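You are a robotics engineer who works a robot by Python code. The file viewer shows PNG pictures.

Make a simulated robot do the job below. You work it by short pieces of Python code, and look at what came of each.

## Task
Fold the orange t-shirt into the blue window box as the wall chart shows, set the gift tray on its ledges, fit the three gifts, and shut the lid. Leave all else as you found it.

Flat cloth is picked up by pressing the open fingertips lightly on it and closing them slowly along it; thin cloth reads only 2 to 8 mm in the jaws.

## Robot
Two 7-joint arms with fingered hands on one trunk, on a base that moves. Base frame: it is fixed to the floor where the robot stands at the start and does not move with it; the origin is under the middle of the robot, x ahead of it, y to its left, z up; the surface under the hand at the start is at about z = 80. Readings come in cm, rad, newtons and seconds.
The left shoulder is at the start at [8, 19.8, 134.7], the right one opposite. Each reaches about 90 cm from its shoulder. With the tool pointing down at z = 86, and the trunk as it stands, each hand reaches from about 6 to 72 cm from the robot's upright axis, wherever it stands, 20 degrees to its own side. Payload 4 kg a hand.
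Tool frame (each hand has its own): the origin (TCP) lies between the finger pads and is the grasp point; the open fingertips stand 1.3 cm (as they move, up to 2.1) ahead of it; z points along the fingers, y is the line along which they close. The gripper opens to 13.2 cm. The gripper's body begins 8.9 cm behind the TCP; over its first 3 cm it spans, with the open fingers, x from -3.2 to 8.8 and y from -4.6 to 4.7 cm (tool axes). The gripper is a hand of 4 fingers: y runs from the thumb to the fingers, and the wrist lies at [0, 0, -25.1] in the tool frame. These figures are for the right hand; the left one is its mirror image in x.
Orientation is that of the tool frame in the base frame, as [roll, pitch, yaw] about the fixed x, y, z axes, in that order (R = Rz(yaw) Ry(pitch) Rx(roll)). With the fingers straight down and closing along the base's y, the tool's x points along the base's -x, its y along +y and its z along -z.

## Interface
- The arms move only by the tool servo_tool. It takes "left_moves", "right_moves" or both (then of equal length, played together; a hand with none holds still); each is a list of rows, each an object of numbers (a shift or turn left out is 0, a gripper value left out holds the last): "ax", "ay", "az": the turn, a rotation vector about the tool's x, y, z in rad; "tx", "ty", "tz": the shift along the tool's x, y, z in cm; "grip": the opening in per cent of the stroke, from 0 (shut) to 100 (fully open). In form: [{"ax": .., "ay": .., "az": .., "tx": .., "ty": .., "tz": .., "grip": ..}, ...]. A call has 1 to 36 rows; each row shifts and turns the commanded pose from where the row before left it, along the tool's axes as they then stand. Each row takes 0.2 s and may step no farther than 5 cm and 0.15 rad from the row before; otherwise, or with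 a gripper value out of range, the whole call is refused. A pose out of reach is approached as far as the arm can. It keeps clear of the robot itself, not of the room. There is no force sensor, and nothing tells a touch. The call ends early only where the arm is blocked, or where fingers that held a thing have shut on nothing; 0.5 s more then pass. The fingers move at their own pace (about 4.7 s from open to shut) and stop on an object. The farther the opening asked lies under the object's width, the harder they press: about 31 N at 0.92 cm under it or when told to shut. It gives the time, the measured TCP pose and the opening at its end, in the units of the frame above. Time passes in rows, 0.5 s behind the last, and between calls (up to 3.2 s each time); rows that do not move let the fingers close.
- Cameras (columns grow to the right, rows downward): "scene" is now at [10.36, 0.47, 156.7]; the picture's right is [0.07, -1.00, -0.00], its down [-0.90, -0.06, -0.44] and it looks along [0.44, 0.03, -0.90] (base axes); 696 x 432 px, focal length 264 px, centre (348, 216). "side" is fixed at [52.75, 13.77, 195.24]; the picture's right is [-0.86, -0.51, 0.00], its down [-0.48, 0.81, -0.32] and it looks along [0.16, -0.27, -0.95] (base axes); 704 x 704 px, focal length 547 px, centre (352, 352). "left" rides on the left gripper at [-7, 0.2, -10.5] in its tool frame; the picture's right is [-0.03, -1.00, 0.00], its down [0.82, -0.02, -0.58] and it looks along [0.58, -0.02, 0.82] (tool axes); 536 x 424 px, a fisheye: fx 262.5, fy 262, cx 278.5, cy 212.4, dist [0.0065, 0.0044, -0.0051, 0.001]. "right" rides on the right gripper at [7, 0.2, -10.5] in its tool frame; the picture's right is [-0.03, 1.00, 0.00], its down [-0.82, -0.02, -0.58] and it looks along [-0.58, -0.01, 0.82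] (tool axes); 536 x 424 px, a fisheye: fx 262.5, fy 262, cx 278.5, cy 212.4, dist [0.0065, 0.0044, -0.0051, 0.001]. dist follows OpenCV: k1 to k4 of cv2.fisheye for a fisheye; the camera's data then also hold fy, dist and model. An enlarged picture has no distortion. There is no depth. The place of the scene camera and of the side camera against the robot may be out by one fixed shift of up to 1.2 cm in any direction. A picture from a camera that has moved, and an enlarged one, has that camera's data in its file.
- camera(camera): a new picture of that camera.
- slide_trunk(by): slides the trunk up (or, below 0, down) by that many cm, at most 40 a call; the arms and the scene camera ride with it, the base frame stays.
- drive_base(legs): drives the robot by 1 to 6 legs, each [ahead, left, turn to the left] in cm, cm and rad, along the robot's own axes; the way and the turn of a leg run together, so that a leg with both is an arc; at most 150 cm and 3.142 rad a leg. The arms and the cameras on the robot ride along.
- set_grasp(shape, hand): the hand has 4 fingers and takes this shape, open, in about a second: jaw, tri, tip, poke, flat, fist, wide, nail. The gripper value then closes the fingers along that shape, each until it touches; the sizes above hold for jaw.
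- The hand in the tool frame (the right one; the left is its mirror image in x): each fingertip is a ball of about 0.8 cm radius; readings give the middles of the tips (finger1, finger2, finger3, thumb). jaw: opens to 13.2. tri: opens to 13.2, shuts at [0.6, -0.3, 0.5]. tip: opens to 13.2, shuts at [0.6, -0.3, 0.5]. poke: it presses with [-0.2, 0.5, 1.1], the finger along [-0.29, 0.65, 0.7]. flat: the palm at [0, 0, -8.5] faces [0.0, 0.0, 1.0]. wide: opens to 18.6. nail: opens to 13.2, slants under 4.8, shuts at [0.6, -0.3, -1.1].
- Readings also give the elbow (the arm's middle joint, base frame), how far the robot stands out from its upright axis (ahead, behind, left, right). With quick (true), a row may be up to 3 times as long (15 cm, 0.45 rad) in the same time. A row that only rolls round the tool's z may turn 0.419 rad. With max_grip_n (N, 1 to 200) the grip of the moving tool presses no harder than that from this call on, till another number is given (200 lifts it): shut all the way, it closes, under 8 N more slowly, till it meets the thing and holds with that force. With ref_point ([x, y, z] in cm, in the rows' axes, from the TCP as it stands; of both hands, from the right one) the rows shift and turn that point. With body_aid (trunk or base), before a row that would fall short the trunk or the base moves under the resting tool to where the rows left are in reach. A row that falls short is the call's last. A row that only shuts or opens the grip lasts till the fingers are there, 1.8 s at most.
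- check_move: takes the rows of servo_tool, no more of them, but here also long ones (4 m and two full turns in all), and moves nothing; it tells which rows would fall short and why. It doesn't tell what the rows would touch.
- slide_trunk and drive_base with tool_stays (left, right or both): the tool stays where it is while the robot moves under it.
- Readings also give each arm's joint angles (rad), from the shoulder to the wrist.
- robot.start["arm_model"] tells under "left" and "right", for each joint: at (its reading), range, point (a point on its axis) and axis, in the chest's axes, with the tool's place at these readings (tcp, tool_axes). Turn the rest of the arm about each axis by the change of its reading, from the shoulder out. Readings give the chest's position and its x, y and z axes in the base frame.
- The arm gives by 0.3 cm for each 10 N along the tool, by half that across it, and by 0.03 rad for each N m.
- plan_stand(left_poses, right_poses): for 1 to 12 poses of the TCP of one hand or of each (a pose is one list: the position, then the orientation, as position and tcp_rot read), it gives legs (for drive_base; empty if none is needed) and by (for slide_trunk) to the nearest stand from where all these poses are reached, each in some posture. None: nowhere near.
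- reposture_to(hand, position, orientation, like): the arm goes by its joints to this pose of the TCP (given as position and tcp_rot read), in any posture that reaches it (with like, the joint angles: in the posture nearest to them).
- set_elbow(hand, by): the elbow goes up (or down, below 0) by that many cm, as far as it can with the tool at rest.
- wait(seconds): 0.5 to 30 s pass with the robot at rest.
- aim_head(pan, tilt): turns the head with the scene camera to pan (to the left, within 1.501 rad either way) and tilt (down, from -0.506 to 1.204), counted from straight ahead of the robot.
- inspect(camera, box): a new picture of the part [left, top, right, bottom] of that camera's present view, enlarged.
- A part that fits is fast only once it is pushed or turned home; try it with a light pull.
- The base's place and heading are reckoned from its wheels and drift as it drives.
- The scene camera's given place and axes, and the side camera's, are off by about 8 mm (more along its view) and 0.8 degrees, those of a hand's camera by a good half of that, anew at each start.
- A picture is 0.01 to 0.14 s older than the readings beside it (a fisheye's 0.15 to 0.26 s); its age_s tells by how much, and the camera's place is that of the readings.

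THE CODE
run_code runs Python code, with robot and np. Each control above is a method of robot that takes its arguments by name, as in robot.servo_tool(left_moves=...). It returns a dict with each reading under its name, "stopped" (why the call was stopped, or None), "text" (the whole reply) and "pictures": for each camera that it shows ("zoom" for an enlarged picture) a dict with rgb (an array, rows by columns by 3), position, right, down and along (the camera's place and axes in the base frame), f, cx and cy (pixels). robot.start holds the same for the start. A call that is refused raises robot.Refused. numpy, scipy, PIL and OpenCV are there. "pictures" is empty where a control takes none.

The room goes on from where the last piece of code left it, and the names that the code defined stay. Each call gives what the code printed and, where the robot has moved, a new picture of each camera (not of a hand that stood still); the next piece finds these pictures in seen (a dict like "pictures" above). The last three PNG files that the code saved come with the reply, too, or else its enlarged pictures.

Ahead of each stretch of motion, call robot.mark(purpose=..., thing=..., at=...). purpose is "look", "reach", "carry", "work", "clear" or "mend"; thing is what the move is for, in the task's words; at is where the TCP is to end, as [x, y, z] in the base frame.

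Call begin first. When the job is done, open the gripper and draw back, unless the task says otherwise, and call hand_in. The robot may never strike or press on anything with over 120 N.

Request:
begin()

```text
The code runs in /workdir/runs/start0.
t: 0.0
left_position: [35.68, 15.28, 96.15]
left_tcp_rot: [3.142, -0.002, -3.142]
left_finger_gap: 13.2
left_shape: jaw
left_fingertips: [[-1.79, 7.38, 0.5], [1.8, 7.41, 0.51], [1.76, -7.33, 0.57], [-1.81, -7.43, 0.47]]
left_joint angles: [-0.161, -0.953, 1.525, 1.396, 2.086, 2.592, -2.466]
left_elbow: [6.5, 20.0, 112.8]
right_position: [42.7, -24.4, 91.38]
right_tcp_rot: [3.142, -0.002, 3.142]
right_finger_gap: 13.2
right_shape: jaw
right_fingertips: [[1.85, 7.45, 0.46], [-1.75, 7.42, 0.57], [-1.72, -7.34, 0.53], [1.83, -7.36, 0.43]]
right_joint angles: [0.134, -0.562, 1.283, 1.175, 2.208, 2.433, 0.504]
right_elbow: [12.8, -20.4, 110.3]
trunk travel left (down, up): [-75.7, 8.3]
robot x, y, heading: [0.1, 0.16, 0.002]
stands out: [49.0, 28.0, 28.0, 33.0]
chest position: [0.15, -0.02, 134.7]
chest axes: [[1.0, 0.0, -0.0011], [0.0, 1.0, 0.0001], [0.0011, -0.0001, 1.0]]
head pan, tilt: [0.068, 1.114]
at 0 s; pictures: scene, right, left, side
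```

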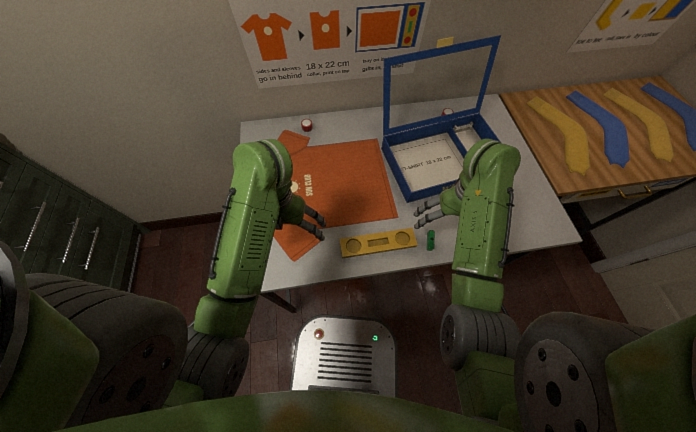

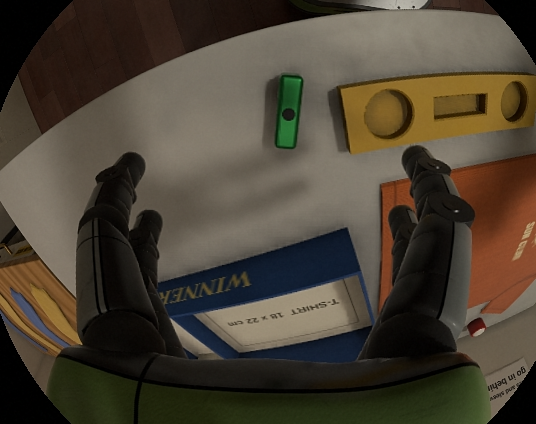

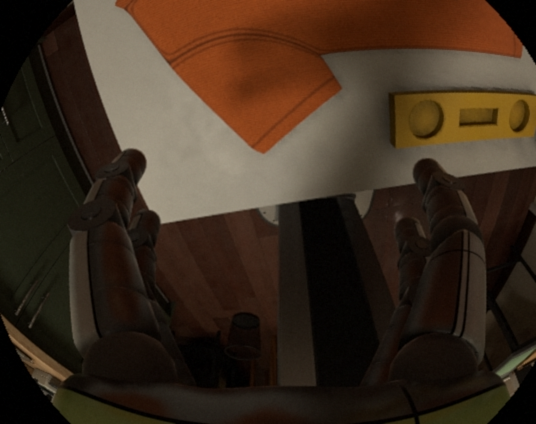

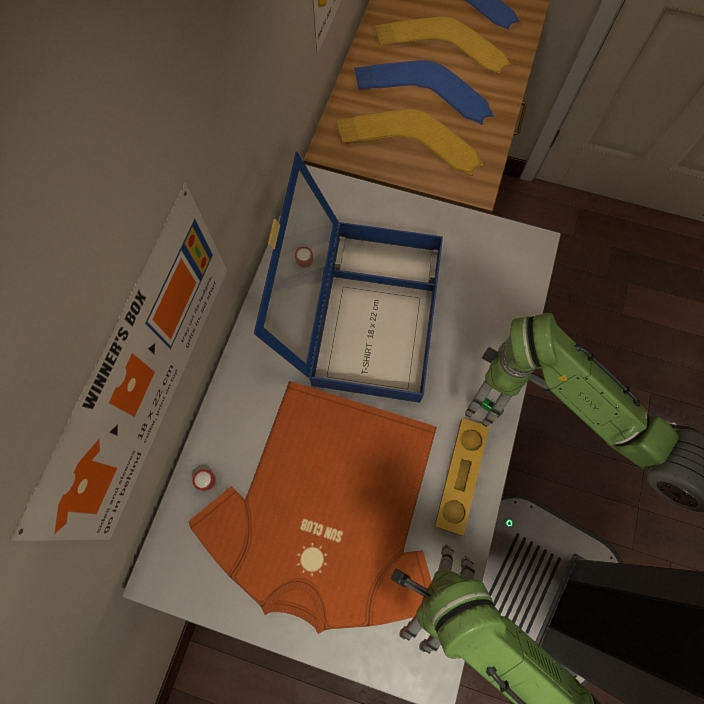

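```python
from PIL import Image
import json
def save(p,n):
    Image.fromarray(p['rgb']).save(n)
print({k:(v if k not in('pictures','text') else None) for k,v in robot.start.items()})
for k,p in robot.start['pictures'].items():
    print(k,{a:b for a,b in p.items() if a!='rgb'})
r=robot.inspect(camera='scene',box=[220,0,440,100]); save(r['pictures']['zoom'],'a.png')
r=robot.inspect(camera='side',box=[0,170,240,560]); save(r['pictures']['zoom'],'b.png')
r=robot.inspect(camera='side',box=[240,140,480,420]); save(r['pictures']['zoom'],'c.png')
print(r['text'])
```

```text
{'stopped': None, 'text': None, 't': 0.0, 'left_position': [35.68, 15.28, 96.15], 'left_tcp_rot': [3.142, -0.002, -3.142], 'left_finger_gap': 13.2, 'left_shape': 'jaw', 'left_fingertips': [[-1.79, 7.38, 0.5], [1.8, 7.41, 0.51], [1.76, -7.33, 0.57], [-1.81, -7.43, 0.47]], 'left_joint angles': [-0.161, -0.953, 1.525, 1.396, 2.086, 2.592, -2.466], 'left_elbow': [6.5, 20.0, 112.8], 'right_position': [42.7, -24.4, 91.38], 'right_tcp_rot': [3.142, -0.002, 3.142], 'right_finger_gap': 13.2, 'right_shape': 'jaw', 'right_fingertips': [[1.85, 7.45, 0.46], [-1.75, 7.42, 0.57], [-1.72, -7.34, 0.53], [1.83, -7.36, 0.43]], 'right_joint angles': [0.134, -0.562, 1.283, 1.175, 2.208, 2.433, 0.504], 'right_elbow': [12.8, -20.4, 110.3], 'trunk travel left (down, up)': [-75.7, 8.3], 'robot x, y, heading': [0.1, 0.16, 0.002], 'stands out': [49.0, 28.0, 28.0, 33.0], 'chest position': [0.15, -0.02, 134.7], 'chest axes': [[1.0, 0.0, -0.0011], [0.0, 1.0, 0.0001], [0.0011, -0.0001, 1.0]], 'head pan, tilt': [0.068, 1.114], 'pictures': None, 'arm_model': {'left': {'at': [-0.1597, -0.95295, 1.52594, 1.39609, 2.08549, 2.59112, -2.46702], 'range': [[-1.8675, 1.8675], [-1.15192, 2.16421], [-0.45379, 1.65806], [0.03491, 2.56563], [-2.86234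, 2.86234], [-2.86234, 2.86234], [-3.00197, 3.00197]], 'point': [[7.84, 19.77, 10.02], [7.85, 19.77, 0.02], [-5.65, 21.95, -9.72], [6.34, 20.02, -21.87], [16.6, 18.36, -21.39], [35.48, 15.32, -13.32], [35.47, 15.32, -20.32]], 'axis': [[-0.0011, 0.0001, 1.0], [-0.1591, -0.9873, 0.0], [-0.1591, -0.9873, 0.0], [-0.1591, -0.9873, 0.0], [-0.9096, 0.1466, -0.3888], [-0.6765, 0.5408, 0.4999], [0.0001, 0.0006, 1.0]], 'slides': [False, False, False, False, False, False, False], 'tcp': [35.47, 15.31, -38.46], 'tool_axes': [[-1.0, -0.0005, 0.0002], [-0.0005, 1.0, -0.0006], [-0.0001, -0.0006, -1.0]]}, 'right': {'at': [0.13352, -0.56182, 1.28264, 1.17461, 2.20837, 2.43264, 0.50423], 'range': [[-1.8675, 1.8675], [-1.15192, 2.16421], [-0.45379, 1.65806], [0.03491, 2.56563], [-2.86234, 2.86234], [-2.86234, 2.86234], [-3.00197, 3.00197]], 'point': [[7.84, -19.73, 10.03], [7.85, -19.73, 0.03], [-1.0, -18.54, -14.2], [12.68, -20.38, -24.42], [22.99, -21.77, -24.71], [42.48, -24.39, -18.07], [42.48, -24.38, -25.07]], 'axis': [[0.0011, -0.0001, -1.0], [-0.1331, -0.9911, 0.0], [-0.1331, -0.9911, 0.0], [-0.1331, -0.9911, 0.0], [0.939, -0.1261, 0.32], [0.759, 0.4182, -0.4991], [0.0012, 0.0004, -1.0]], 'slides': [False, False, False, False, False, False, False], 'tcp': [42.51, -24.38, -43.2], 'tool_axes': [[-1.0, 0.0006, -0.0012], [0.0006, 1.0, 0.0004], [0.0012, 0.0004, -1.0]]}}}
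scene {'position': array([ 10.36,   0.47, 156.7 ]), 'right': array([ 6.860e-02, -9.976e-01, -2.000e-04]), 'down': array([-0.8957, -0.0615, -0.4404]), 'along': array([ 0.4394,  0.0304, -0.8978]), 'f': 264.2, 'cx': 348.0, 'cy': 216.0, 'age_s': 0.11}
right {'position': array([ 35.76, -24.25, 101.88]), 'right': array([2.570e-02, 9.997e-01, 5.000e-04]), 'down': array([ 0.8176, -0.0213,  0.5753]), 'along': array([ 0.5752, -0.0143, -0.8179]), 'f': 262.5, 'cx': 278.5, 'cy': 212.4, 'fy': 262.0, 'dist': array([ 0.0065,  0.0044, -0.0051,  0.001 ]), 'model': 'fisheye', 'age_s': 0.211}
left {'position': array([ 42.65,  15.53, 106.66]), 'right': array([ 2.610e-02, -9.997e-01,  4.000e-04]), 'down': array([-0.8138, -0.021 ,  0.5808]), 'along': array([-0.5806, -0.0154, -0.8141]), 'f': 262.5, 'cx': 278.5, 'cy': 212.4, 'fy': 262.0, 'dist': array([ 0.0065,  0.0044, -0.0051,  0.001 ]), 'model': 'fisheye', 'age_s': 0.204}
side {'position': array([ 52.75,  13.77, 195.24]), 'right': array([-0.8595, -0.5111,  0.    ]), 'down': array([-0.4845,  0.8148, -0.3183]), 'along': array([ 0.1627, -0.2736, -0.948 ]), 'f': 546.7, 'cx': 352.0, 'cy': 352.0, 'age_s': 0.109}
2.51 times; it has an f, cx and cy of its own
at 0 s; pictures: a.png, b.png, c.png
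```

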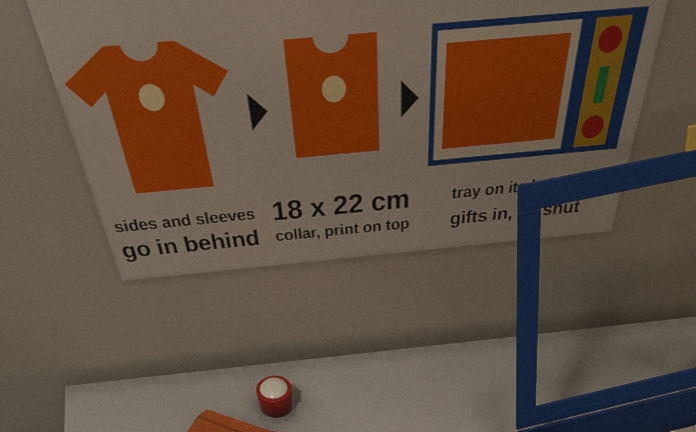

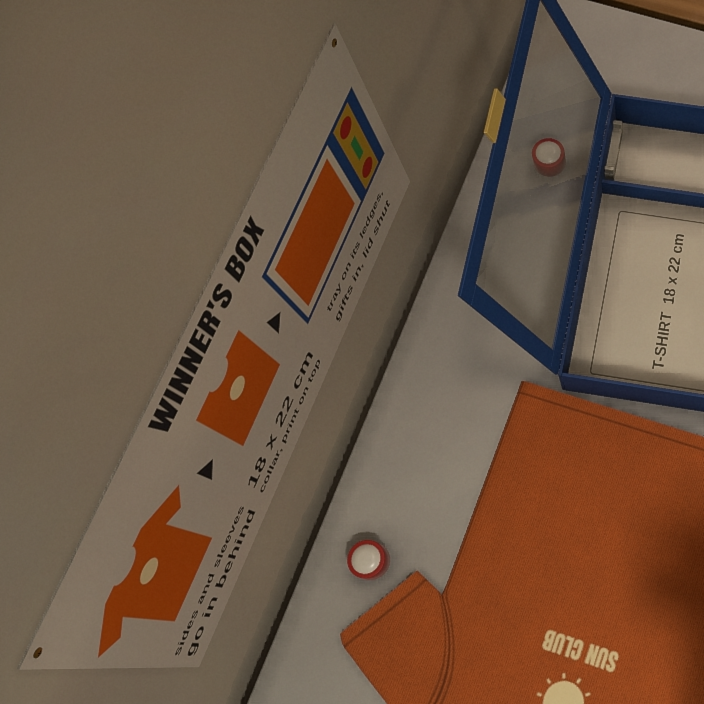

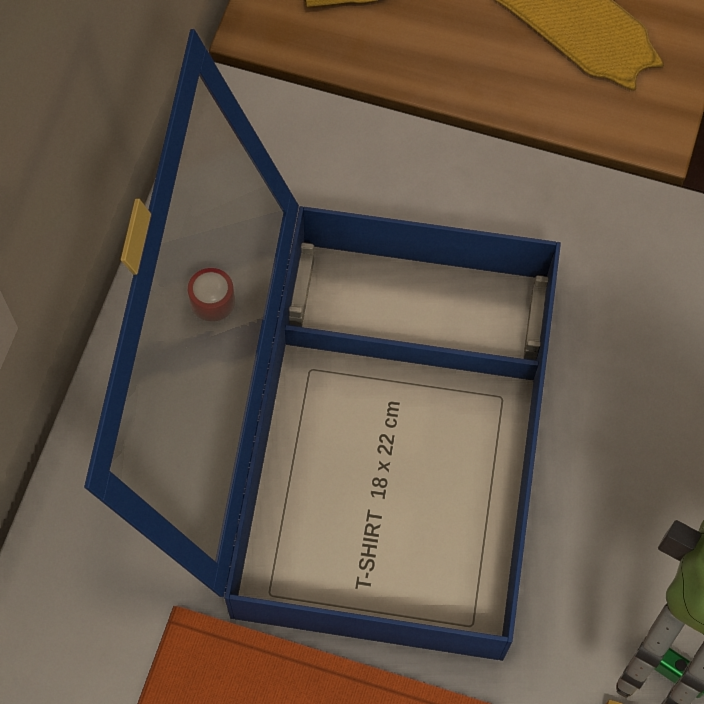

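```python
import cv2
S0=robot.start['pictures']
def ray(p,u,v):
    if p.get('model')=='fisheye':
        K=np.array([[p['f'],0,p['cx']],[0,p['fy'],p['cy']],[0,0,1.]])
        x,y=cv2.fisheye.undistortPoints(np.array([[[u,v]]],float),K,np.array(p['dist'],float))[0,0]
    else:
        x=(u-p['cx'])/p['f'];y=(v-p['cy'])/p['f']
    d=np.array(p['along'])+x*np.array(p['right'])+y*np.array(p['down'])
    return d/np.linalg.norm(d)
def onz(p,u,v,z=80.):
    d=ray(p,u,v);o=np.array(p['position'])
    return o+d*(z-o[2])/d[2]
def proj(p,P):
    P=np.atleast_2d(np.array(P,float))-np.array(p['position'])
    c=np.stack([P@np.array(p['right']),P@np.array(p['down']),P@np.array(p['along'])],1)
    if p.get('model')=='fisheye':
        r=np.hypot(c[:,0],c[:,1]);th=np.arctan2(r,c[:,2]);k=p['dist']
        td=th*(1+k[0]*th**2+k[1]*th**4+k[2]*th**6+k[3]*th**8)
        s=td/np.maximum(r,1e-9)
        return np.stack([p['f']*c[:,0]*s+p['cx'],p['fy']*c[:,1]*s+p['cy']],1)
    return np.stack([p['f']*c[:,0]/c[:,2]+p['cx'],p['f']*c[:,1]/c[:,2]+p['cy']],1)
def tri(*obs):
    A=np.zeros((3,3));b=np.zeros(3)
    for p,u,v in obs:
        d=ray(p,u,v);M=np.eye(3)-np.outer(d,d);A+=M;b+=M@np.array(p['position'])
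    X=np.linalg.solve(A,b)
    return X,[np.linalg.norm(np.cross(X-np.array(p['position']),ray(p,u,v))) for p,u,v in obs]
def ortho(p,x0,x1,y0,y1,z=80.,s=10,grid=5,gain=1.5):
    # top view: up = +x, left = +y
    H=int((x1-x0)*s);W=int((y1-y0)*s)
    xs=x1-(np.arange(H)+.5)/s;ys=y1-(np.arange(W)+.5)/s
    X,Y=np.meshgrid(xs,ys,indexing='ij')
    uv=proj(p,np.stack([X.ravel(),Y.ravel(),np.full(X.size,z)],1)).reshape(H,W,2).astype(np.float32)
    im=cv2.remap(p['rgb'],uv[...,0]-.5,uv[...,1]-.5,cv2.INTER_CUBIC)
    im=np.clip(im.astype(float)*gain,0,255).astype(np.uint8)
    if grid:
        ov=im.copy()
        for x in np.arange(np.ceil(x0/grid)*grid,x1,grid):
            r=int((x1-x)*s);cv2.line(ov,(0,r),(W,r),(255,255,255),1)
        for y in np.arange(np.ceil(y0/grid)*grid,y1,grid):
            c=int((y1-y)*s);cv2.line(ov,(c,0),(c,H),(255,255,255),1)
        im=cv2.addWeighted(ov,.25,im,.75,0)
        for x in np.arange(np.ceil(x0/grid)*grid,x1,grid):
            r=int((x1-x)*s);cv2.putText(im,'%g'%x,(2,r-2),0,.4,(0,255,255),1)
        for y in np.arange(np.ceil(y0/grid)*grid,y1,grid):
            c=int((y1-y)*s);cv2.putText(im,'%g'%y,(c+2,12),0,.4,(0,255,255),1)
    return im
def sv(im,n): Image.fromarray(im).save(n)
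def zoom(cam,box): return robot.inspect(camera=cam,box=box)['pictures']['zoom']
Z1=zoom('side',[110,140,570,700])
sv(ortho(Z1,20,105,-65,50,s=9),'a.png')
Z2=zoom('scene',[230,70,600,300])
sv(ortho(Z2,20,105,-65,50,s=9),'b.png')
Z3=zoom('side',[170,370,470,670]); save(Z3,'c.png')
```

```text
at 0 s; pictures: a.png, b.png, c.png
```

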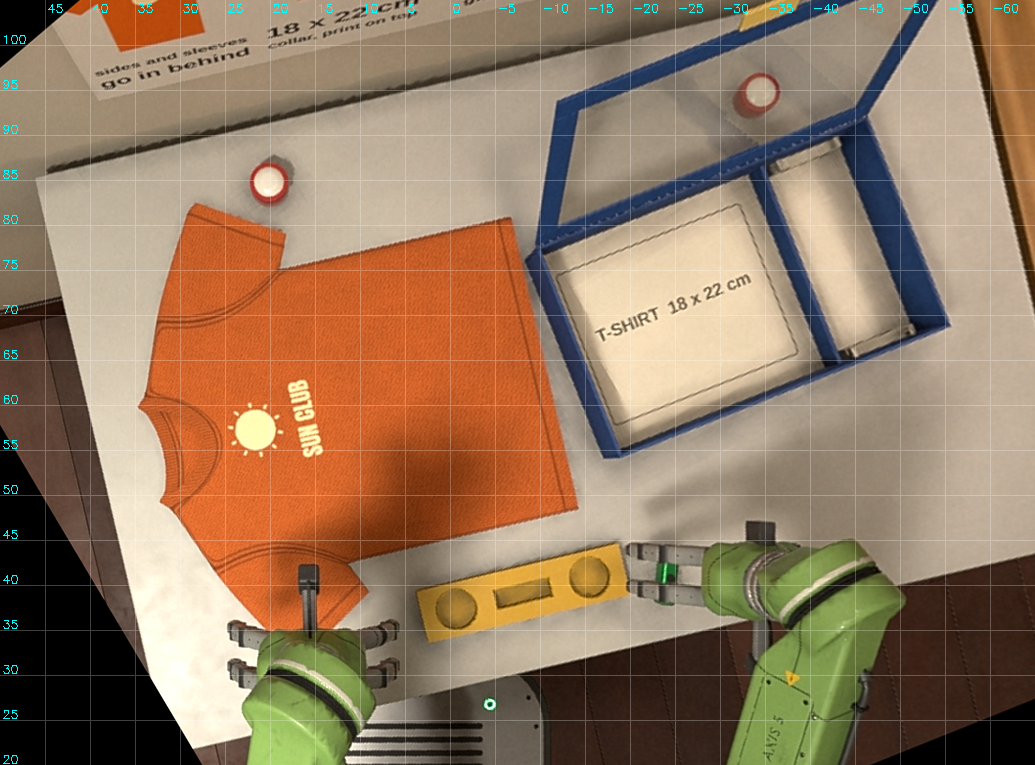

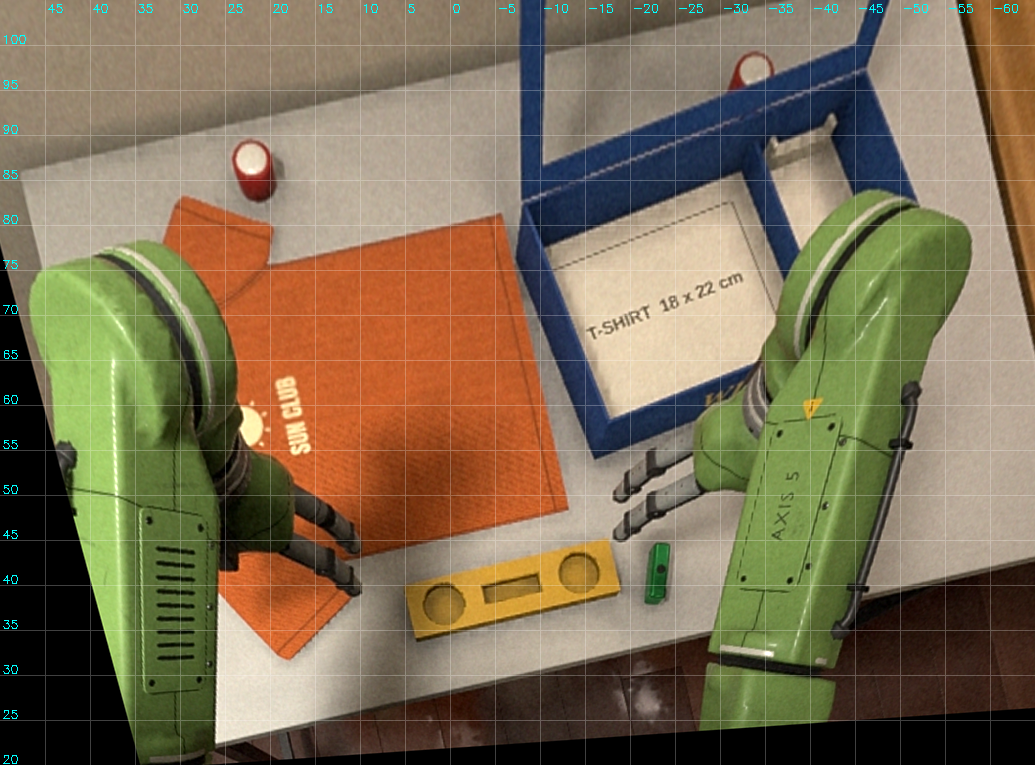

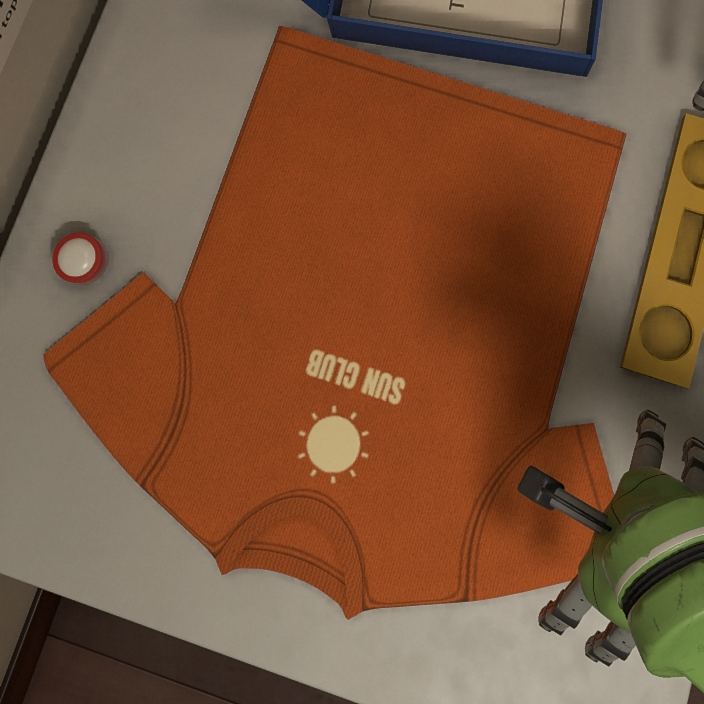

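```python
ZL=zoom('left',[150,0,400,200]); save(ZL,'a.png')
ZR=zoom('right',[250,30,536,230]); save(ZR,'b.png')
ZR2=zoom('right',[130,200,420,380]); save(ZR2,'c.png')
print({a:b for a,b in ZL.items() if a!='rgb'})
```

```text
{'position': array([ 42.65,  15.53, 106.66]), 'right': array([ 2.610e-02, -9.997e-01,  4.000e-04]), 'down': array([-0.8138, -0.021 ,  0.5808]), 'along': array([-0.5806, -0.0154, -0.8141]), 'f': 391.0, 'cx': 277.2, 'cy': 506.7, 'age_s': 0.204}
at 0 s; pictures: a.png, b.png, c.png
```

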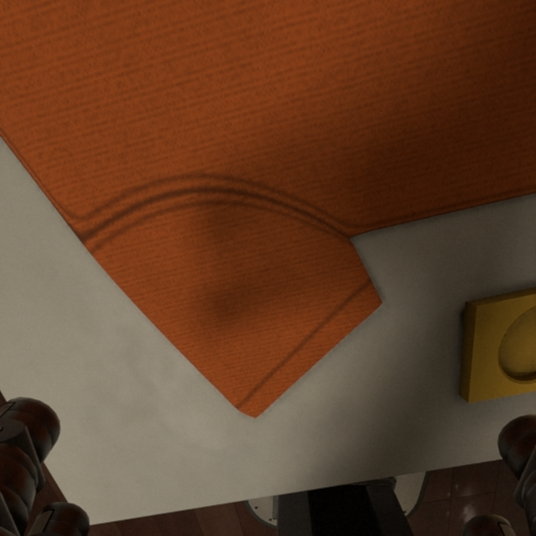

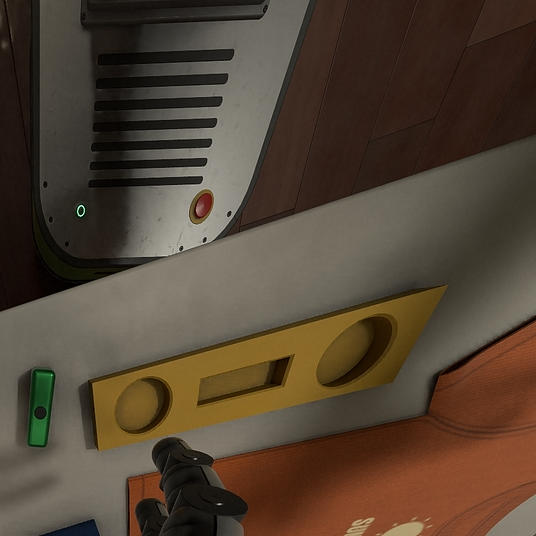

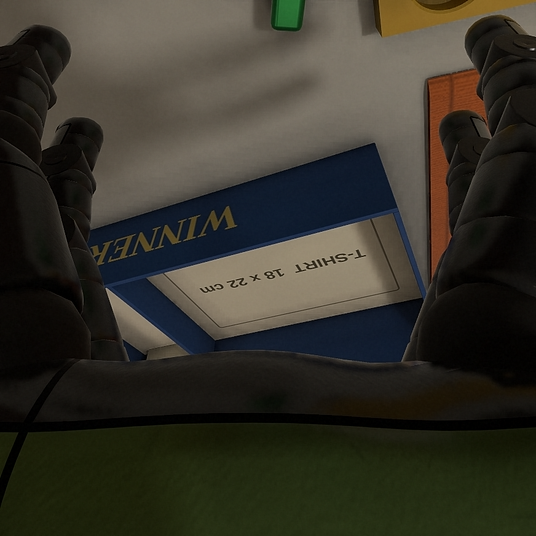

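```python
def bright(p,g=1.6): return np.clip(p['rgb'].astype(float)*g,0,255).astype(np.uint8)
ZB1=zoom('side',[320,210,450,340]); sv(bright(ZB1),'a.png')
ZB2=zoom('scene',[370,95,510,205]); sv(bright(ZB2),'b.png')
ZB3=zoom('scene',[360,20,540,140]); sv(bright(ZB3),'c.png')
```

```text
at 0 s; pictures: a.png, b.png, c.png
```

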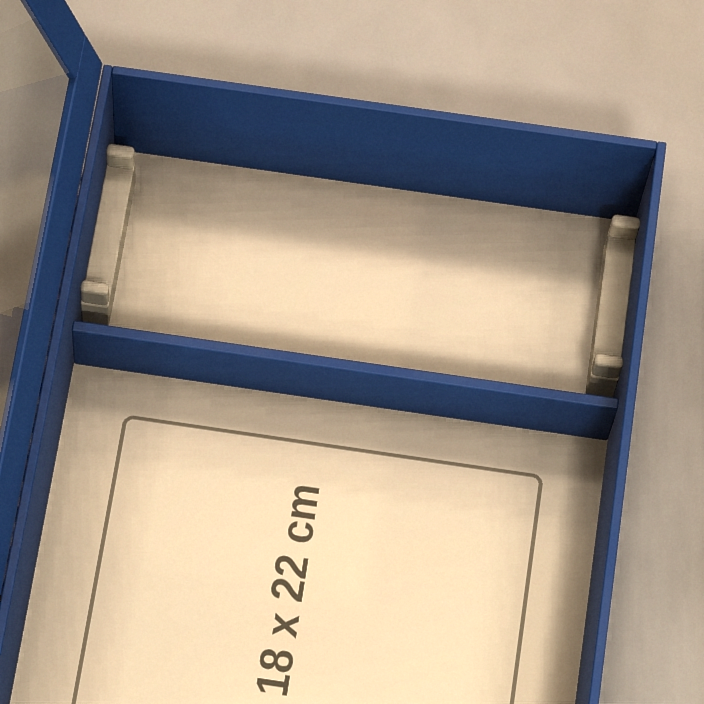

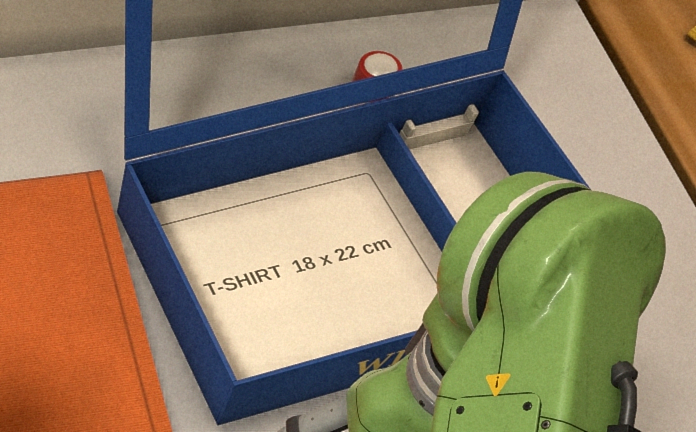

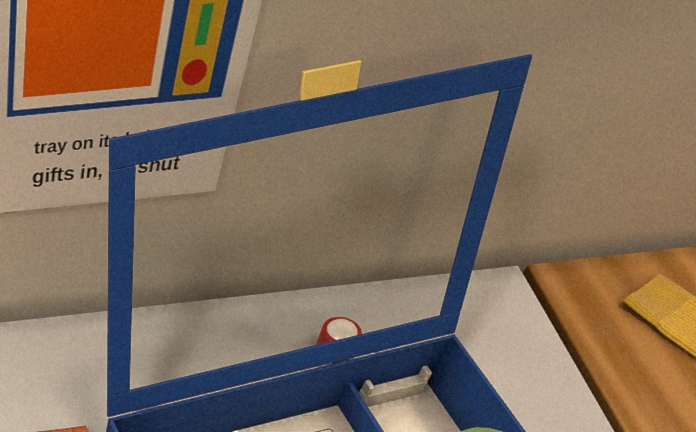

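```python
ZS1=zoom('scene',[230,105,410,270]); sv(bright(ZS1),'a.png')
ZS2=zoom('scene',[325,195,465,275]); sv(bright(ZS2),'b.png')
ZD1=zoom('side',[385,370,555,540]); sv(bright(ZD1),'c.png')
for z in (ZS1,ZS2,ZD1): print(z['f'],z['cx'],z['cy'],z['rgb'].shape)
```

```text
691.8 421.3 290.6 (432, 696, 3)
1313.5 114.3 121.5 (432, 696, 3)
2264.0 -136.7 -74.5 (704, 704, 3)
at 0 s; pictures: a.png, b.png, c.png
```

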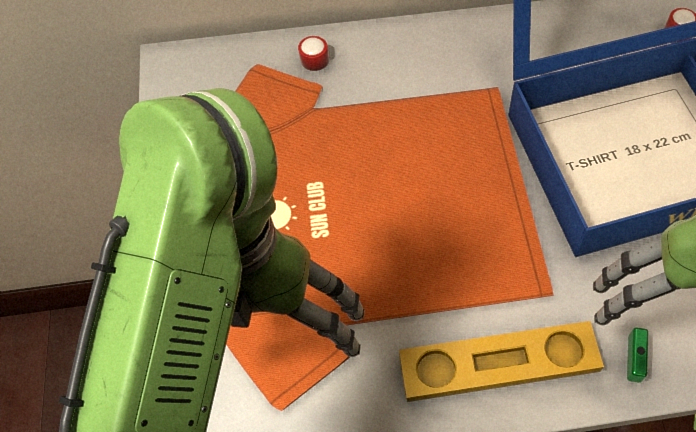

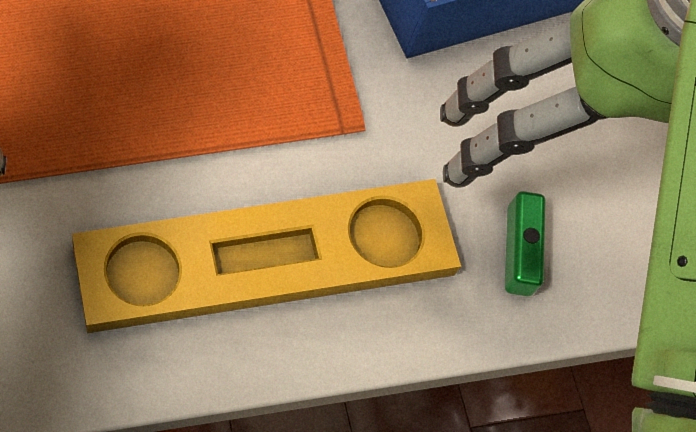

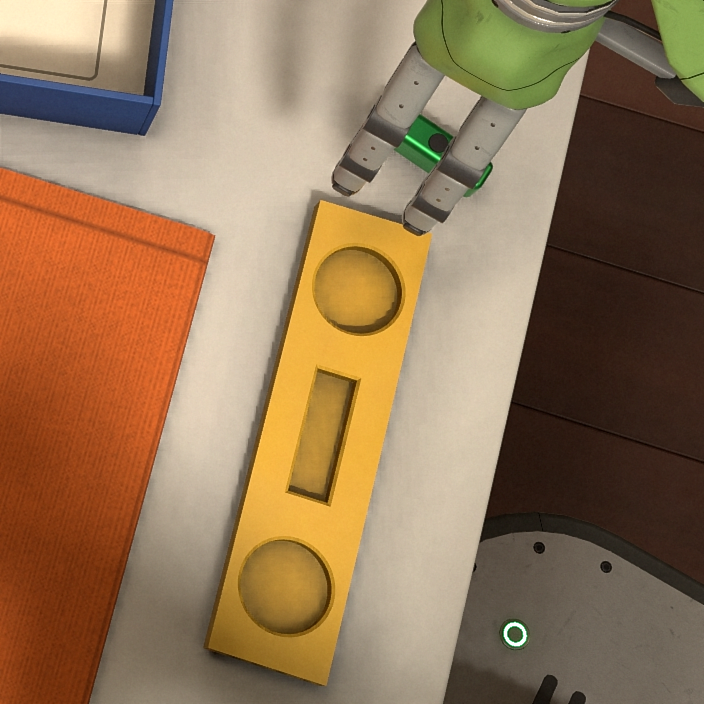

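```python
from scipy.spatial.transform import Rotation as Rot
from scipy.optimize import least_squares
ZC=zoom('side',[240,140,480,420])
OBS=[('side',Z3,dict(hemF=(280,27),hemN=(626,133),pitF=(177,303),pitN=(549,428),slFl=(143,271),slFu=(44,356),slNl=(594,423),colF=(223,574),colN=(349,618),canA=(76,257),sun=(333,444),bFLb=(588,75))),
('scene',ZS1,dict(hemF=(499,87),hemN=(553,294),pitF=(315,108),slFl=(323,86),slFu=(257,64),slNu=(280,410),canA=(313,46),tFL=(140,44),bFLb=(576,256),bFL=(587,228),bBL=(516,83))),
('scene',ZS2,dict(hemN=(365,130),trFL=(73,234),trFR=(437,180),trNR=(461,267),trNL=(87,326),dot=(532,236),bFLb=(408,58))),
('side',ZD1,dict(hemN=(214,235),trFR=(320,200),trNL=(327,686),trFL=(207,648),dot=(438,143),bFLb=(145,135),bFL=(160,98))),
('left',ZL,dict(pitN=(350,238),slNl=(382,302),slNu=(254,418))),
('right',ZR,dict(trNR=(91,381),trFR=(98,450),trNL=(447,285),trFL=(393,381),hemN=(128,477),pitN=(428,414),slNl=(441,373),dot=(40,412))),
('right',ZR2,dict(hemN=(427,78),bFLb=(375,142),bFL=(397,208),trFR=(382,37))),
('side',ZB1,dict(bBR=(105,66),bFR=(665,143))),
('scene',ZB2,dict(bBR=(505,71),bBL=(127,163),bFL=(235,380),bFLb=(219,424),canB=(379,63),hemF=(102,170))),
('scene',ZB3,dict(lidL=(110,140),lidR=(531,55),canB=(342,328),tFR=(521,266),tabL=(302,70),tabR=(361,60))),
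('side',ZC,dict(lidR=(193,30),lidL=(85,487),canB=(210,287),bBL=(226,597),bFL=(512,640),bFLb=(503,659),bFR=(560,243),bBR=(299,207),tabL=(122,262),tabR=(135,198))),
('side',S0['side'],dict(tFL=(123,596),tNR=(560,234))),
('scene',S0['scene'],dict(tNR=(582,241))),
]
def corr(p,c):
    # c: shift (cam axes) and rotation (cam axes)
    R=np.stack([p['right'],p['down'],p['along']],1)
    q=dict(p);q['position']=np.array(p['position'])+R@c[:3]
    R2=R@Rot.from_rotvec(c[3:]).as_matrix()
    q['right'],q['down'],q['along']=R2.T
    return q
cams=['side','scene','left','right']
names=sorted({n for _,_,d in OBS for n in d})
flat=['hemF','hemN','pitF','pitN','slFl','slFu','slNl','slNu','colF','colN','sun']
ontab=['bFLb','tFL','tFR','tNR']
X0=[]
for n in names:
    ob=[(p,*d[n]) for c,p,d in OBS if n in d]
    X0.append(onz(*ob[0]) if (n in flat or n in ontab) else tri(*ob)[0])
def res(x,v=False):
    C={c:x[6*i:6*i+6] for i,c in enumerate(cams)};zt=x[24];P=dict(zip(names,x[25:].reshape(-1,3)));r=[]
    for c in cams:
        s=1 if c in('side','scene') else .55
        r+=list(C[c][:3]/(.6*s))+list(C[c][3:]/(.009*s))
    for c,p,d in OBS:
        q=corr(p,C[c])
        for n,uv in d.items():
            e=(proj(q,P[n])[0]-np.array(uv)-.5)/1.2; r+=list(e)
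            if v and np.abs(e).max()>1.5: print(c,n,e)
    for n in flat: r.append((P[n][2]-zt-.25)/.08)
    for n in ontab: r.append((P[n][2]-zt)/.08)
    for a,b in [('bFL','bFR'),('bFL','bBL'),('bFL','bBR'),('trFL','trFR'),('trFL','trNR'),('trFL','trNL'),('canA','canB'),('lidL','lidR'),('tabL','tabR')]: r.append((P[a][2]-P[b][2])/.08)
    r+=list((P['bFL']-P['bFLb'])[:2]/.1)
    r.append((zt-80)/.5)
    return np.array(r)
sol=least_squares(res,np.r_[np.zeros(24),80,np.ravel(X0)],loss='soft_l1')
res(sol.x,True)
CAL={c:sol.x[6*i:6*i+6] for i,c in enumerate(cams)};PT=dict(zip(names,sol.x[25:].reshape(-1,3)))
np.set_printoptions(precision=2,suppress=True)
print(sol.x[24])
for c in cams: print(c,CAL[c][:3],np.degrees(CAL[c][3:]))
for n in names: print(n,PT[n])
def Rt(rpy): return Rot.from_euler('xyz',rpy).as_matrix()
# check with finger tips
for nm,z,c in(('a.png',ZD1,'side'),('b.png',ZS2,'scene'),('c.png',Z3,'side')):
    im=bright(z).copy()
    for h in('left','right'):
        T=np.array(robot.start[h+'_position'])+np.array(robot.start[h+'_fingertips'])@Rt(robot.start[h+'_tcp_rot']).T
        q=corr(z,CAL[c])
        for P,uv in zip(T,proj(q,T)): cv2.circle(im,tuple(int(a) for a in uv),int(.8*q['f']/np.linalg.norm(P-q['position'])),(255,0,0),1)
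    sv(im,nm)
```

```text
side canA [-2.00367304  4.7061418 ]
scene hemF [4.02997535 2.00422679]
scene hemN [7.43863286 0.40760803]
scene pitF [6.55814431 2.79345001]
scene slFl [7.1402765 2.8401508]
scene slFu [6.80530181 3.9748402 ]
scene canA [ 2.63169025 -1.03417943]
scene bFLb [7.16525716 0.58823888]
scene bFL [3.78836848 0.99903078]
scene hemN [13.96033669 -0.55540886]
scene trFL [7.81873113 1.61214967]
scene trFR [5.94802958 2.31304541]
scene trNR [1.72714689 4.17665427]
scene trNL [8.80792724 0.70396814]
scene dot [7.14912774 2.14328138]
scene bFLb [13.9991307  -0.33700477]
side trFR [-3.66981599  6.36163177]
side trNL [-4.33086401  9.4403576 ]
side trFL [-3.82676798  8.97360918]
side dot [-3.63241441  6.05080262]
side bFLb [ 1.4129041  -2.69019416]
side bFL [-7.02601171  8.22591815]
left pitN [ 2.50329794 -0.57690132]
left slNl [ 1.22073789 -1.84426934]
left slNu [-14.1422896   -3.43600039]
right trNR [1.01701675 3.2798989 ]
right trFL [0.13770495 1.83481015]
right hemN [-1.36235163  4.2327911 ]
right slNl [-6.27753387  3.90171596]
right dot [0.57408965 2.11888768]
right hemN [-1.10871595  6.44048269]
right bFLb [-2.58622872  5.9172388 ]
right bFL [1.9557615  5.03785157]
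side bBR [-3.06948882  2.49305   ]
scene bBR [ 2.48505865 -1.0411509 ]
scene bBL [ 3.00107976 -0.65996758]
scene bFL [6.09921938 2.79021284]
scene bFLb [10.74788574  0.50735832]
scene canB [ 2.76487988 -0.87962347]
scene hemF [7.29496303 3.04800685]
scene lidL [ 3.37837832 -1.42168571]
scene lidR [ 1.56936318 -1.09175567]
scene tabL [ 2.28956141 -1.27213433]
scene tabR [ 1.73713897 -1.12118905]
side lidL [-2.29172535  3.65709791]
side canB [-2.88300363  4.01288868]
side bBL [-2.72633405  4.9513674 ]
side bFL [-4.39370835  2.9426592 ]
side tabL [-1.85291662  2.22570196]
side tabR [-1.5745106  1.639862 ]
side tFL [-8.74093003  5.41953652]
scene tNR [ 1.68434153 -1.9066859 ]
80.0
side [0. 0. 0.] [0. 0. 0.]
scene [0. 0. 0.] [0. 0. 0.]
left [0. 0. 0.] [0. 0. 0.]
right [0. 0. 0.] [0. 0. 0.]
bBL [75.86 -7.73 86.95]
bBR [ 89.82 -42.7   86.63]
bFL [ 54.31 -16.81  86.15]
bFLb [ 54.01 -17.28  80.  ]
bFR [ 52.75  13.77 195.24]
canA [83.61 20.4  83.94]
canB [ 93.49 -32.51  83.59]
colF [59.74 34.61 80.  ]
colN [49.2  32.09 80.  ]
dot [ 40.9  -23.49  81.67]
hemF [80.82 -6.65 80.  ]
hemN [ 48.48 -14.31  80.  ]
lidL [ 83.11  -4.95 109.66]
lidR [ 96.71 -39.6  109.58]
pitF [75.04 18.82 80.  ]
pitN [42.3  11.22 80.  ]
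slFl [79.12 18.09 80.  ]
slFu [82.36 28.29 80.  ]
slNl [39.23  8.93 80.  ]
slNu [31.69 18.08 80.  ]
sun [57.29 21.61 80.  ]
tFL [86.03 47.89 80.  ]
tFR [108.92 -55.61  80.  ]
tNR [ 44.92 -70.62  80.  ]
tabL [ 89.42 -19.53 111.81]
tabR [ 91.58 -24.4  111.51]
trFL [39.37  4.42 81.12]
trFR [ 44.66 -18.02  80.67]
trNL [33.65  3.05 81.16]
trNR [ 39.05 -19.11  79.96]
at 0 s; pictures: a.png, b.png, c.png
```

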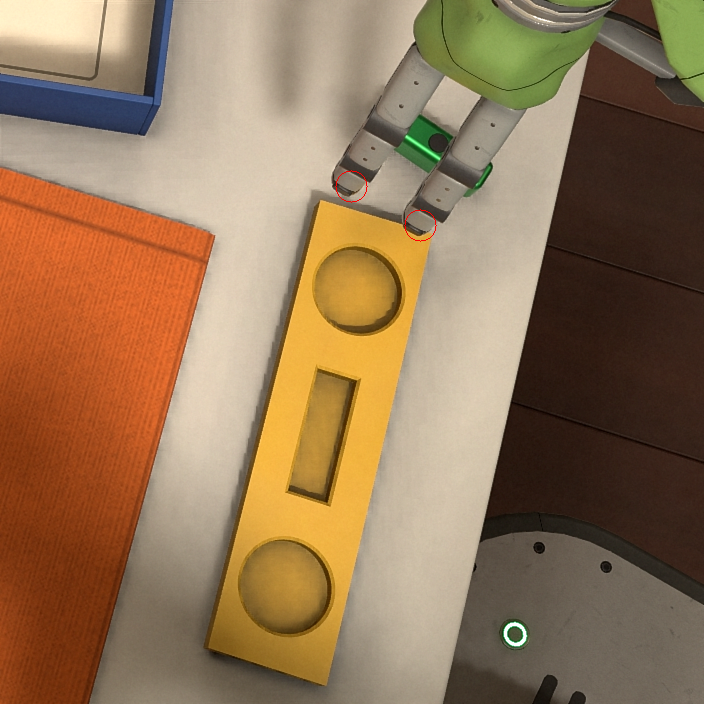

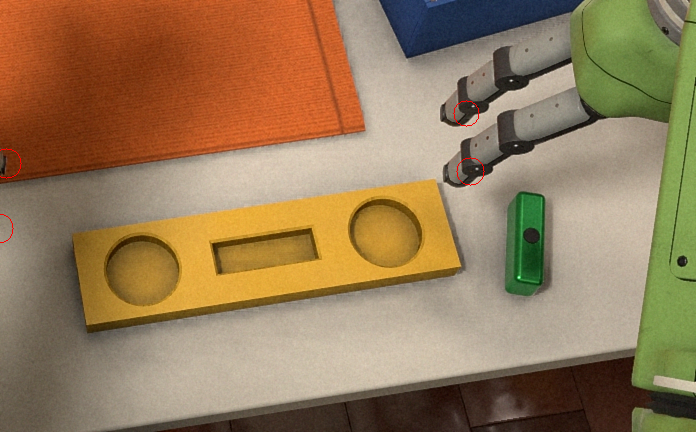

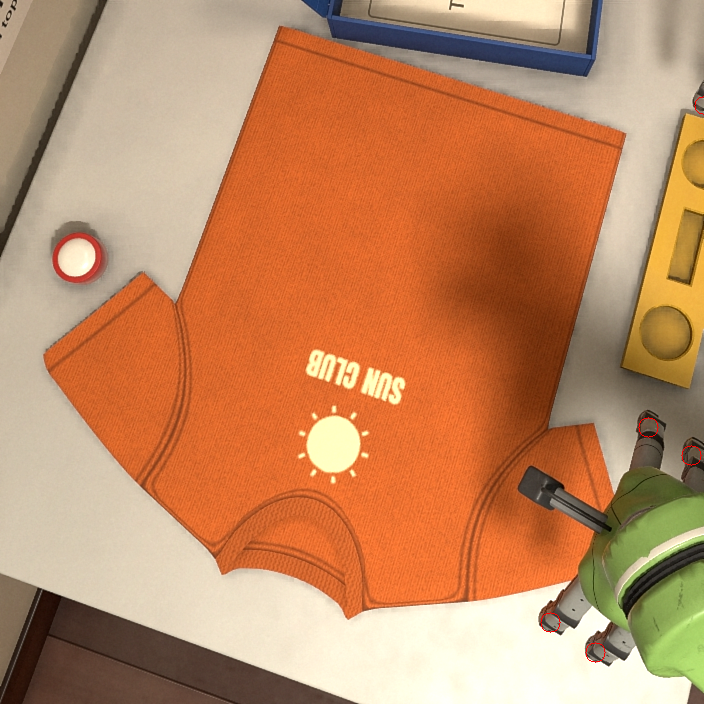

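```python
def tips(r,h): return np.array(r[h+'_position'])+np.array(r[h+'_fingertips'])@Rt(r[h+'_tcp_rot']).T
TR=tips(robot.start,'right');TL=tips(robot.start,'left')
ANCH=[('side',ZD1,TR[0],(416,221)),('side',ZD1,TR[1],(346,182)),('scene',ZS2,TR[1],(454,113)),('scene',ZS2,TR[0],(457,174)),
('right',S0['right'],TR[0],(416,159)),('right',S0['right'],TR[3],(131,166)),('right',S0['right'],TR[1],(403,217)),('right',S0['right'],TR[2],(149,221)),
('left',S0['left'],TL[0],(131,163)),('left',S0['left'],TL[3],(427,172)),('left',S0['left'],TL[1],(147,222)),('left',S0['left'],TL[2],(409,228))]
for c,p,P,uv in ANCH: print(c,proj(p,P)[0],uv)
X0[names.index('bFR')]=onz(ZB1,665,143,86.5)
def res2(x,v=False):
    r=list(res(x,v));C={c:x[6*i:6*i+6] for i,c in enumerate(cams)}
    for c,p,P,uv in ANCH:
        e=(proj(corr(p,C[c]),P)[0]-np.array(uv)-.5)/2.5; r+=list(e)
        if v: print('anch',c,e*2.5)
    return np.array(r)
sol=least_squares(res2,np.r_[np.zeros(24),80,np.ravel(X0)],x_scale='jac')
sol=least_squares(res2,sol.x,x_scale='jac',loss='soft_l1')
res2(sol.x,True)
CAL={c:sol.x[6*i:6*i+6] for i,c in enumerate(cams)};PT=dict(zip(names,sol.x[25:].reshape(-1,3)))
print(sol.x[24])
for c in cams: print(c,CAL[c][:3],np.degrees(CAL[c][3:]))
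for n in names: print(n,PT[n])
```

```text
side [420.54 225.06] (416, 221)
side [351.1  186.14] (346, 182)
scene [466.89 113.71] (454, 113)
scene [470.12 171.43] (457, 174)
right [425.03 167.04] (416, 159)
right [134.15 174.45] (131, 166)
right [407.94 222.31] (403, 217)
right [153.55 227.77] (149, 221)
left [135.3  166.48] (131, 163)
left [424.55 173.46] (427, 172)
left [150.44 222.51] (147, 222)
left [403.87 226.63] (409, 228)
side bFL [-0.48  3.75]
right trNL [ 0.03 -1.77]
scene bFL [1.08 2.99]
anch side [ 1.33 -2.82]
anch side [ 1.85 -2.54]
anch scene [-0.17  0.15]
anch scene [-0.33 -2.56]
anch right [2.75 1.28]
anch right [2.15 0.76]
anch right [-0.45 -1.49]
anch right [ 2.64 -1.18]
anch left [0.62 1.94]
anch left [0.4  0.06]
anch left [0.37 0.28]
anch left [-2.95 -1.54]
80.14598984745774
side [0.15 0.11 0.  ] [-0.07  0.    0.14]
scene [ 0.59 -0.26  0.63] [-0.25  0.2  -0.17]
left [0.   0.02 0.33] [ 0.09 -0.02  0.01]
right [ 0.18  0.35 -0.24] [-0.18  0.11 -0.24]
bBL [75.66 -8.22 86.7 ]
bBR [ 89.39 -42.73  86.7 ]
bFL [ 53.85 -16.91  86.72]
bFLb [ 53.77 -16.89  80.17]
bFR [ 67.45 -51.41  86.72]
canA [83.73 20.04 83.13]
canB [ 93.37 -33.06  83.14]
colF [59.52 34.7  80.4 ]
colN [49.02 32.22 80.4 ]
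dot [ 40.73 -23.39  82.67]
hemF [80.44 -6.53 80.4 ]
hemN [ 48.2  -14.    80.32]
lidL [ 83.06  -5.34 109.1 ]
lidR [ 96.56 -39.97 109.12]
pitF [74.73 18.91 80.4 ]
pitN [42.13 11.45 80.34]
slFl [78.8  18.22 80.4 ]
slFu [82.07 28.34 80.4 ]
slNl [39.    9.2  80.47]
slNu [31.54 16.85 80.4 ]
sun [57.06 21.75 80.4 ]
tFL [84.93 46.14 80.16]
tFR [108.21 -55.94  80.15]
tNR [ 44.35 -70.22  80.14]
tabL [ 89.42 -19.97 111.17]
tabR [ 91.38 -24.72 111.13]
trFL [39.26  4.11 81.71]
trFR [ 44.47 -18.01  81.71]
trNL [33.6   2.75 81.69]
trNR [ 38.79 -19.34  81.7 ]
at 0 s; pictures: none, as the robot has not moved
```

```python
ZK1=zoom('side',[470,470,704,704]); sv(bright(ZK1,2.5),'a.png')
ZK2=zoom('scene',[200,240,520,432]); sv(bright(ZK2,2.5),'b.png')
sv(bright(S0['left'],2.5),'c.png')
import shutil,importlib.util,os
print(shutil.which('gcc'),shutil.which('cc'),shutil.which('g++'),importlib.util.find_spec('numba'),importlib.util.find_spec('matplotlib'),os.cpu_count())
```

```text
None None None None None 2
at 0 s; pictures: a.png, b.png, c.png
```

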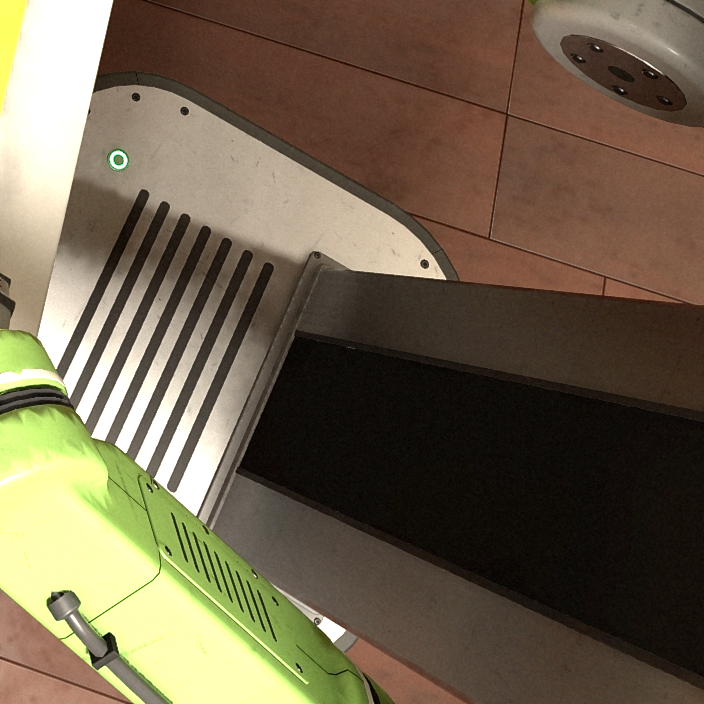

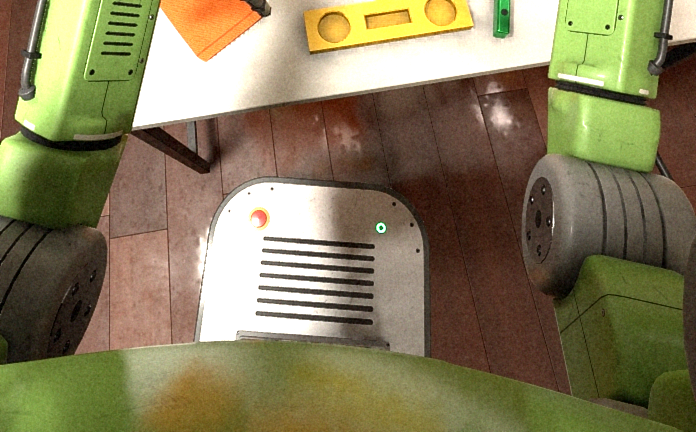

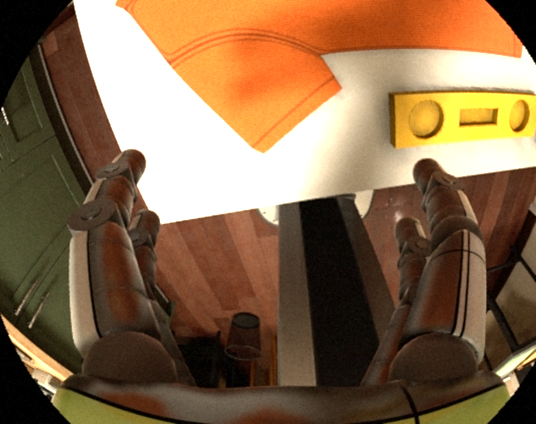

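```python
def C(p,cam): return corr(p,CAL[cam])
led=tri((C(ZK1,'side'),118,159),(C(ZK2,'scene'),381,228));print(led)
print('col foot',onz(C(ZK1,'side'),318,252,led[0][2]),onz(C(ZK1,'side'),297,332,led[0][2]))
print('base front',onz(C(ZK2,'scene'),320,180,led[0][2]),'base left',onz(C(ZK2,'scene'),203,280,led[0][2]))
print('leg',onz(C(ZK2,'scene'),205,172,0),onz(C(ZK2,'scene'),193,150,0))
# shirt / table frame: w away from the robot, l toward the collar
O=(PT['hemF']+PT['hemN'])/2;O[2]=0
ew=PT['hemF']-PT['hemN'];ew[2]=0;ew/=np.linalg.norm(ew);el=np.array([-ew[1],ew[0],0]);ez=np.array([0,0,1.])
TH=np.arctan2(ew[1],ew[0]);print('TH',TH)
def WL(P): d=np.array(P)-O; return np.array([d@ew,d@el,d[2]])
def XY(w,l,z=0): return O+w*ew+l*el+z*ez
for n in names: print(n,WL(PT[n]))
print('leg',WL(onz(C(ZK2,'scene'),205,172,0)),'robot',WL([0.1,0.16,0]))
def wlortho(p,w0,w1,l0,l1,z=80.4,s=12,grid=5,gain=1.5):
    q=dict(p);M=np.stack([ew,el,ez])
    q['position']=WL(p['position'])
    for k in('right','down','along'): q[k]=M@np.array(p[k])
    return ortho(q,w0,w1,l0,l1,z,s,grid,gain)
sv(wlortho(C(Z1,'side'),-36,38,-50,53,s=11),'a.png')
sv(wlortho(C(Z3,'side'),-30,32,-5,50,s=16),'b.png')
```

```text
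(array([ 14.24, -12.75,  25.27]), [np.float64(0.06593194449097073), np.float64(0.06593194449096987)])
col foot [ -6.14 -14.87  25.27] [-7.26 -7.2  25.27]
base front [22.64  0.58 25.27] base left [ 2.31 22.53 25.27]
leg [24.76 30.27  0.  ] [29.9  34.24  0.  ]
TH 0.22742116373095392
bBL [11.51 -0.57 86.7 ]
bBR [ 17.1  -37.28  86.7 ]
bFL [-11.7   -4.11  86.72]
bFLb [-11.77  -4.07  80.17]
bFR [ -6.23 -40.79  86.72]
canA [25.75 25.15 83.13]
canB [ 23.17 -28.76  83.14]
colF [ 5.46 44.89 80.4 ]
colN [-5.33 44.84 80.4 ]
dot [-25.95  -7.47  82.67]
hemF [16.55 -0.   80.4 ]
hemN [-16.55  -0.    80.32]
lidL [ 19.37   0.57 109.1 ]
lidR [ 24.72 -36.21 109.12]
pitF [16.72 26.08 80.4 ]
pitN [-16.72  26.16  80.34]
slFl [20.52 24.49 80.4 ]
slFu [26.   33.61 80.4 ]
slNl [-20.28  24.67  80.47]
slNu [-25.82  33.8   80.4 ]
sun [ 0.14 32.83 80.4 ]
tFL [32.79 50.31 80.16]
tFR [ 32.46 -54.39  80.15]
tNR [-32.98 -53.91  80.14]
tabL [ 22.27 -15.11 111.17]
tabR [ 23.11 -20.18 111.13]
trFL [-21.18  19.65  81.71]
trFR [-21.09  -3.07  81.71]
trNL [-26.99  19.6   81.69]
trNR [-26.92  -3.08  81.7 ]
leg [-29.41  48.41   0.  ] robot [-60.22  24.64   0.  ]
at 0 s; pictures: a.png, b.png
```

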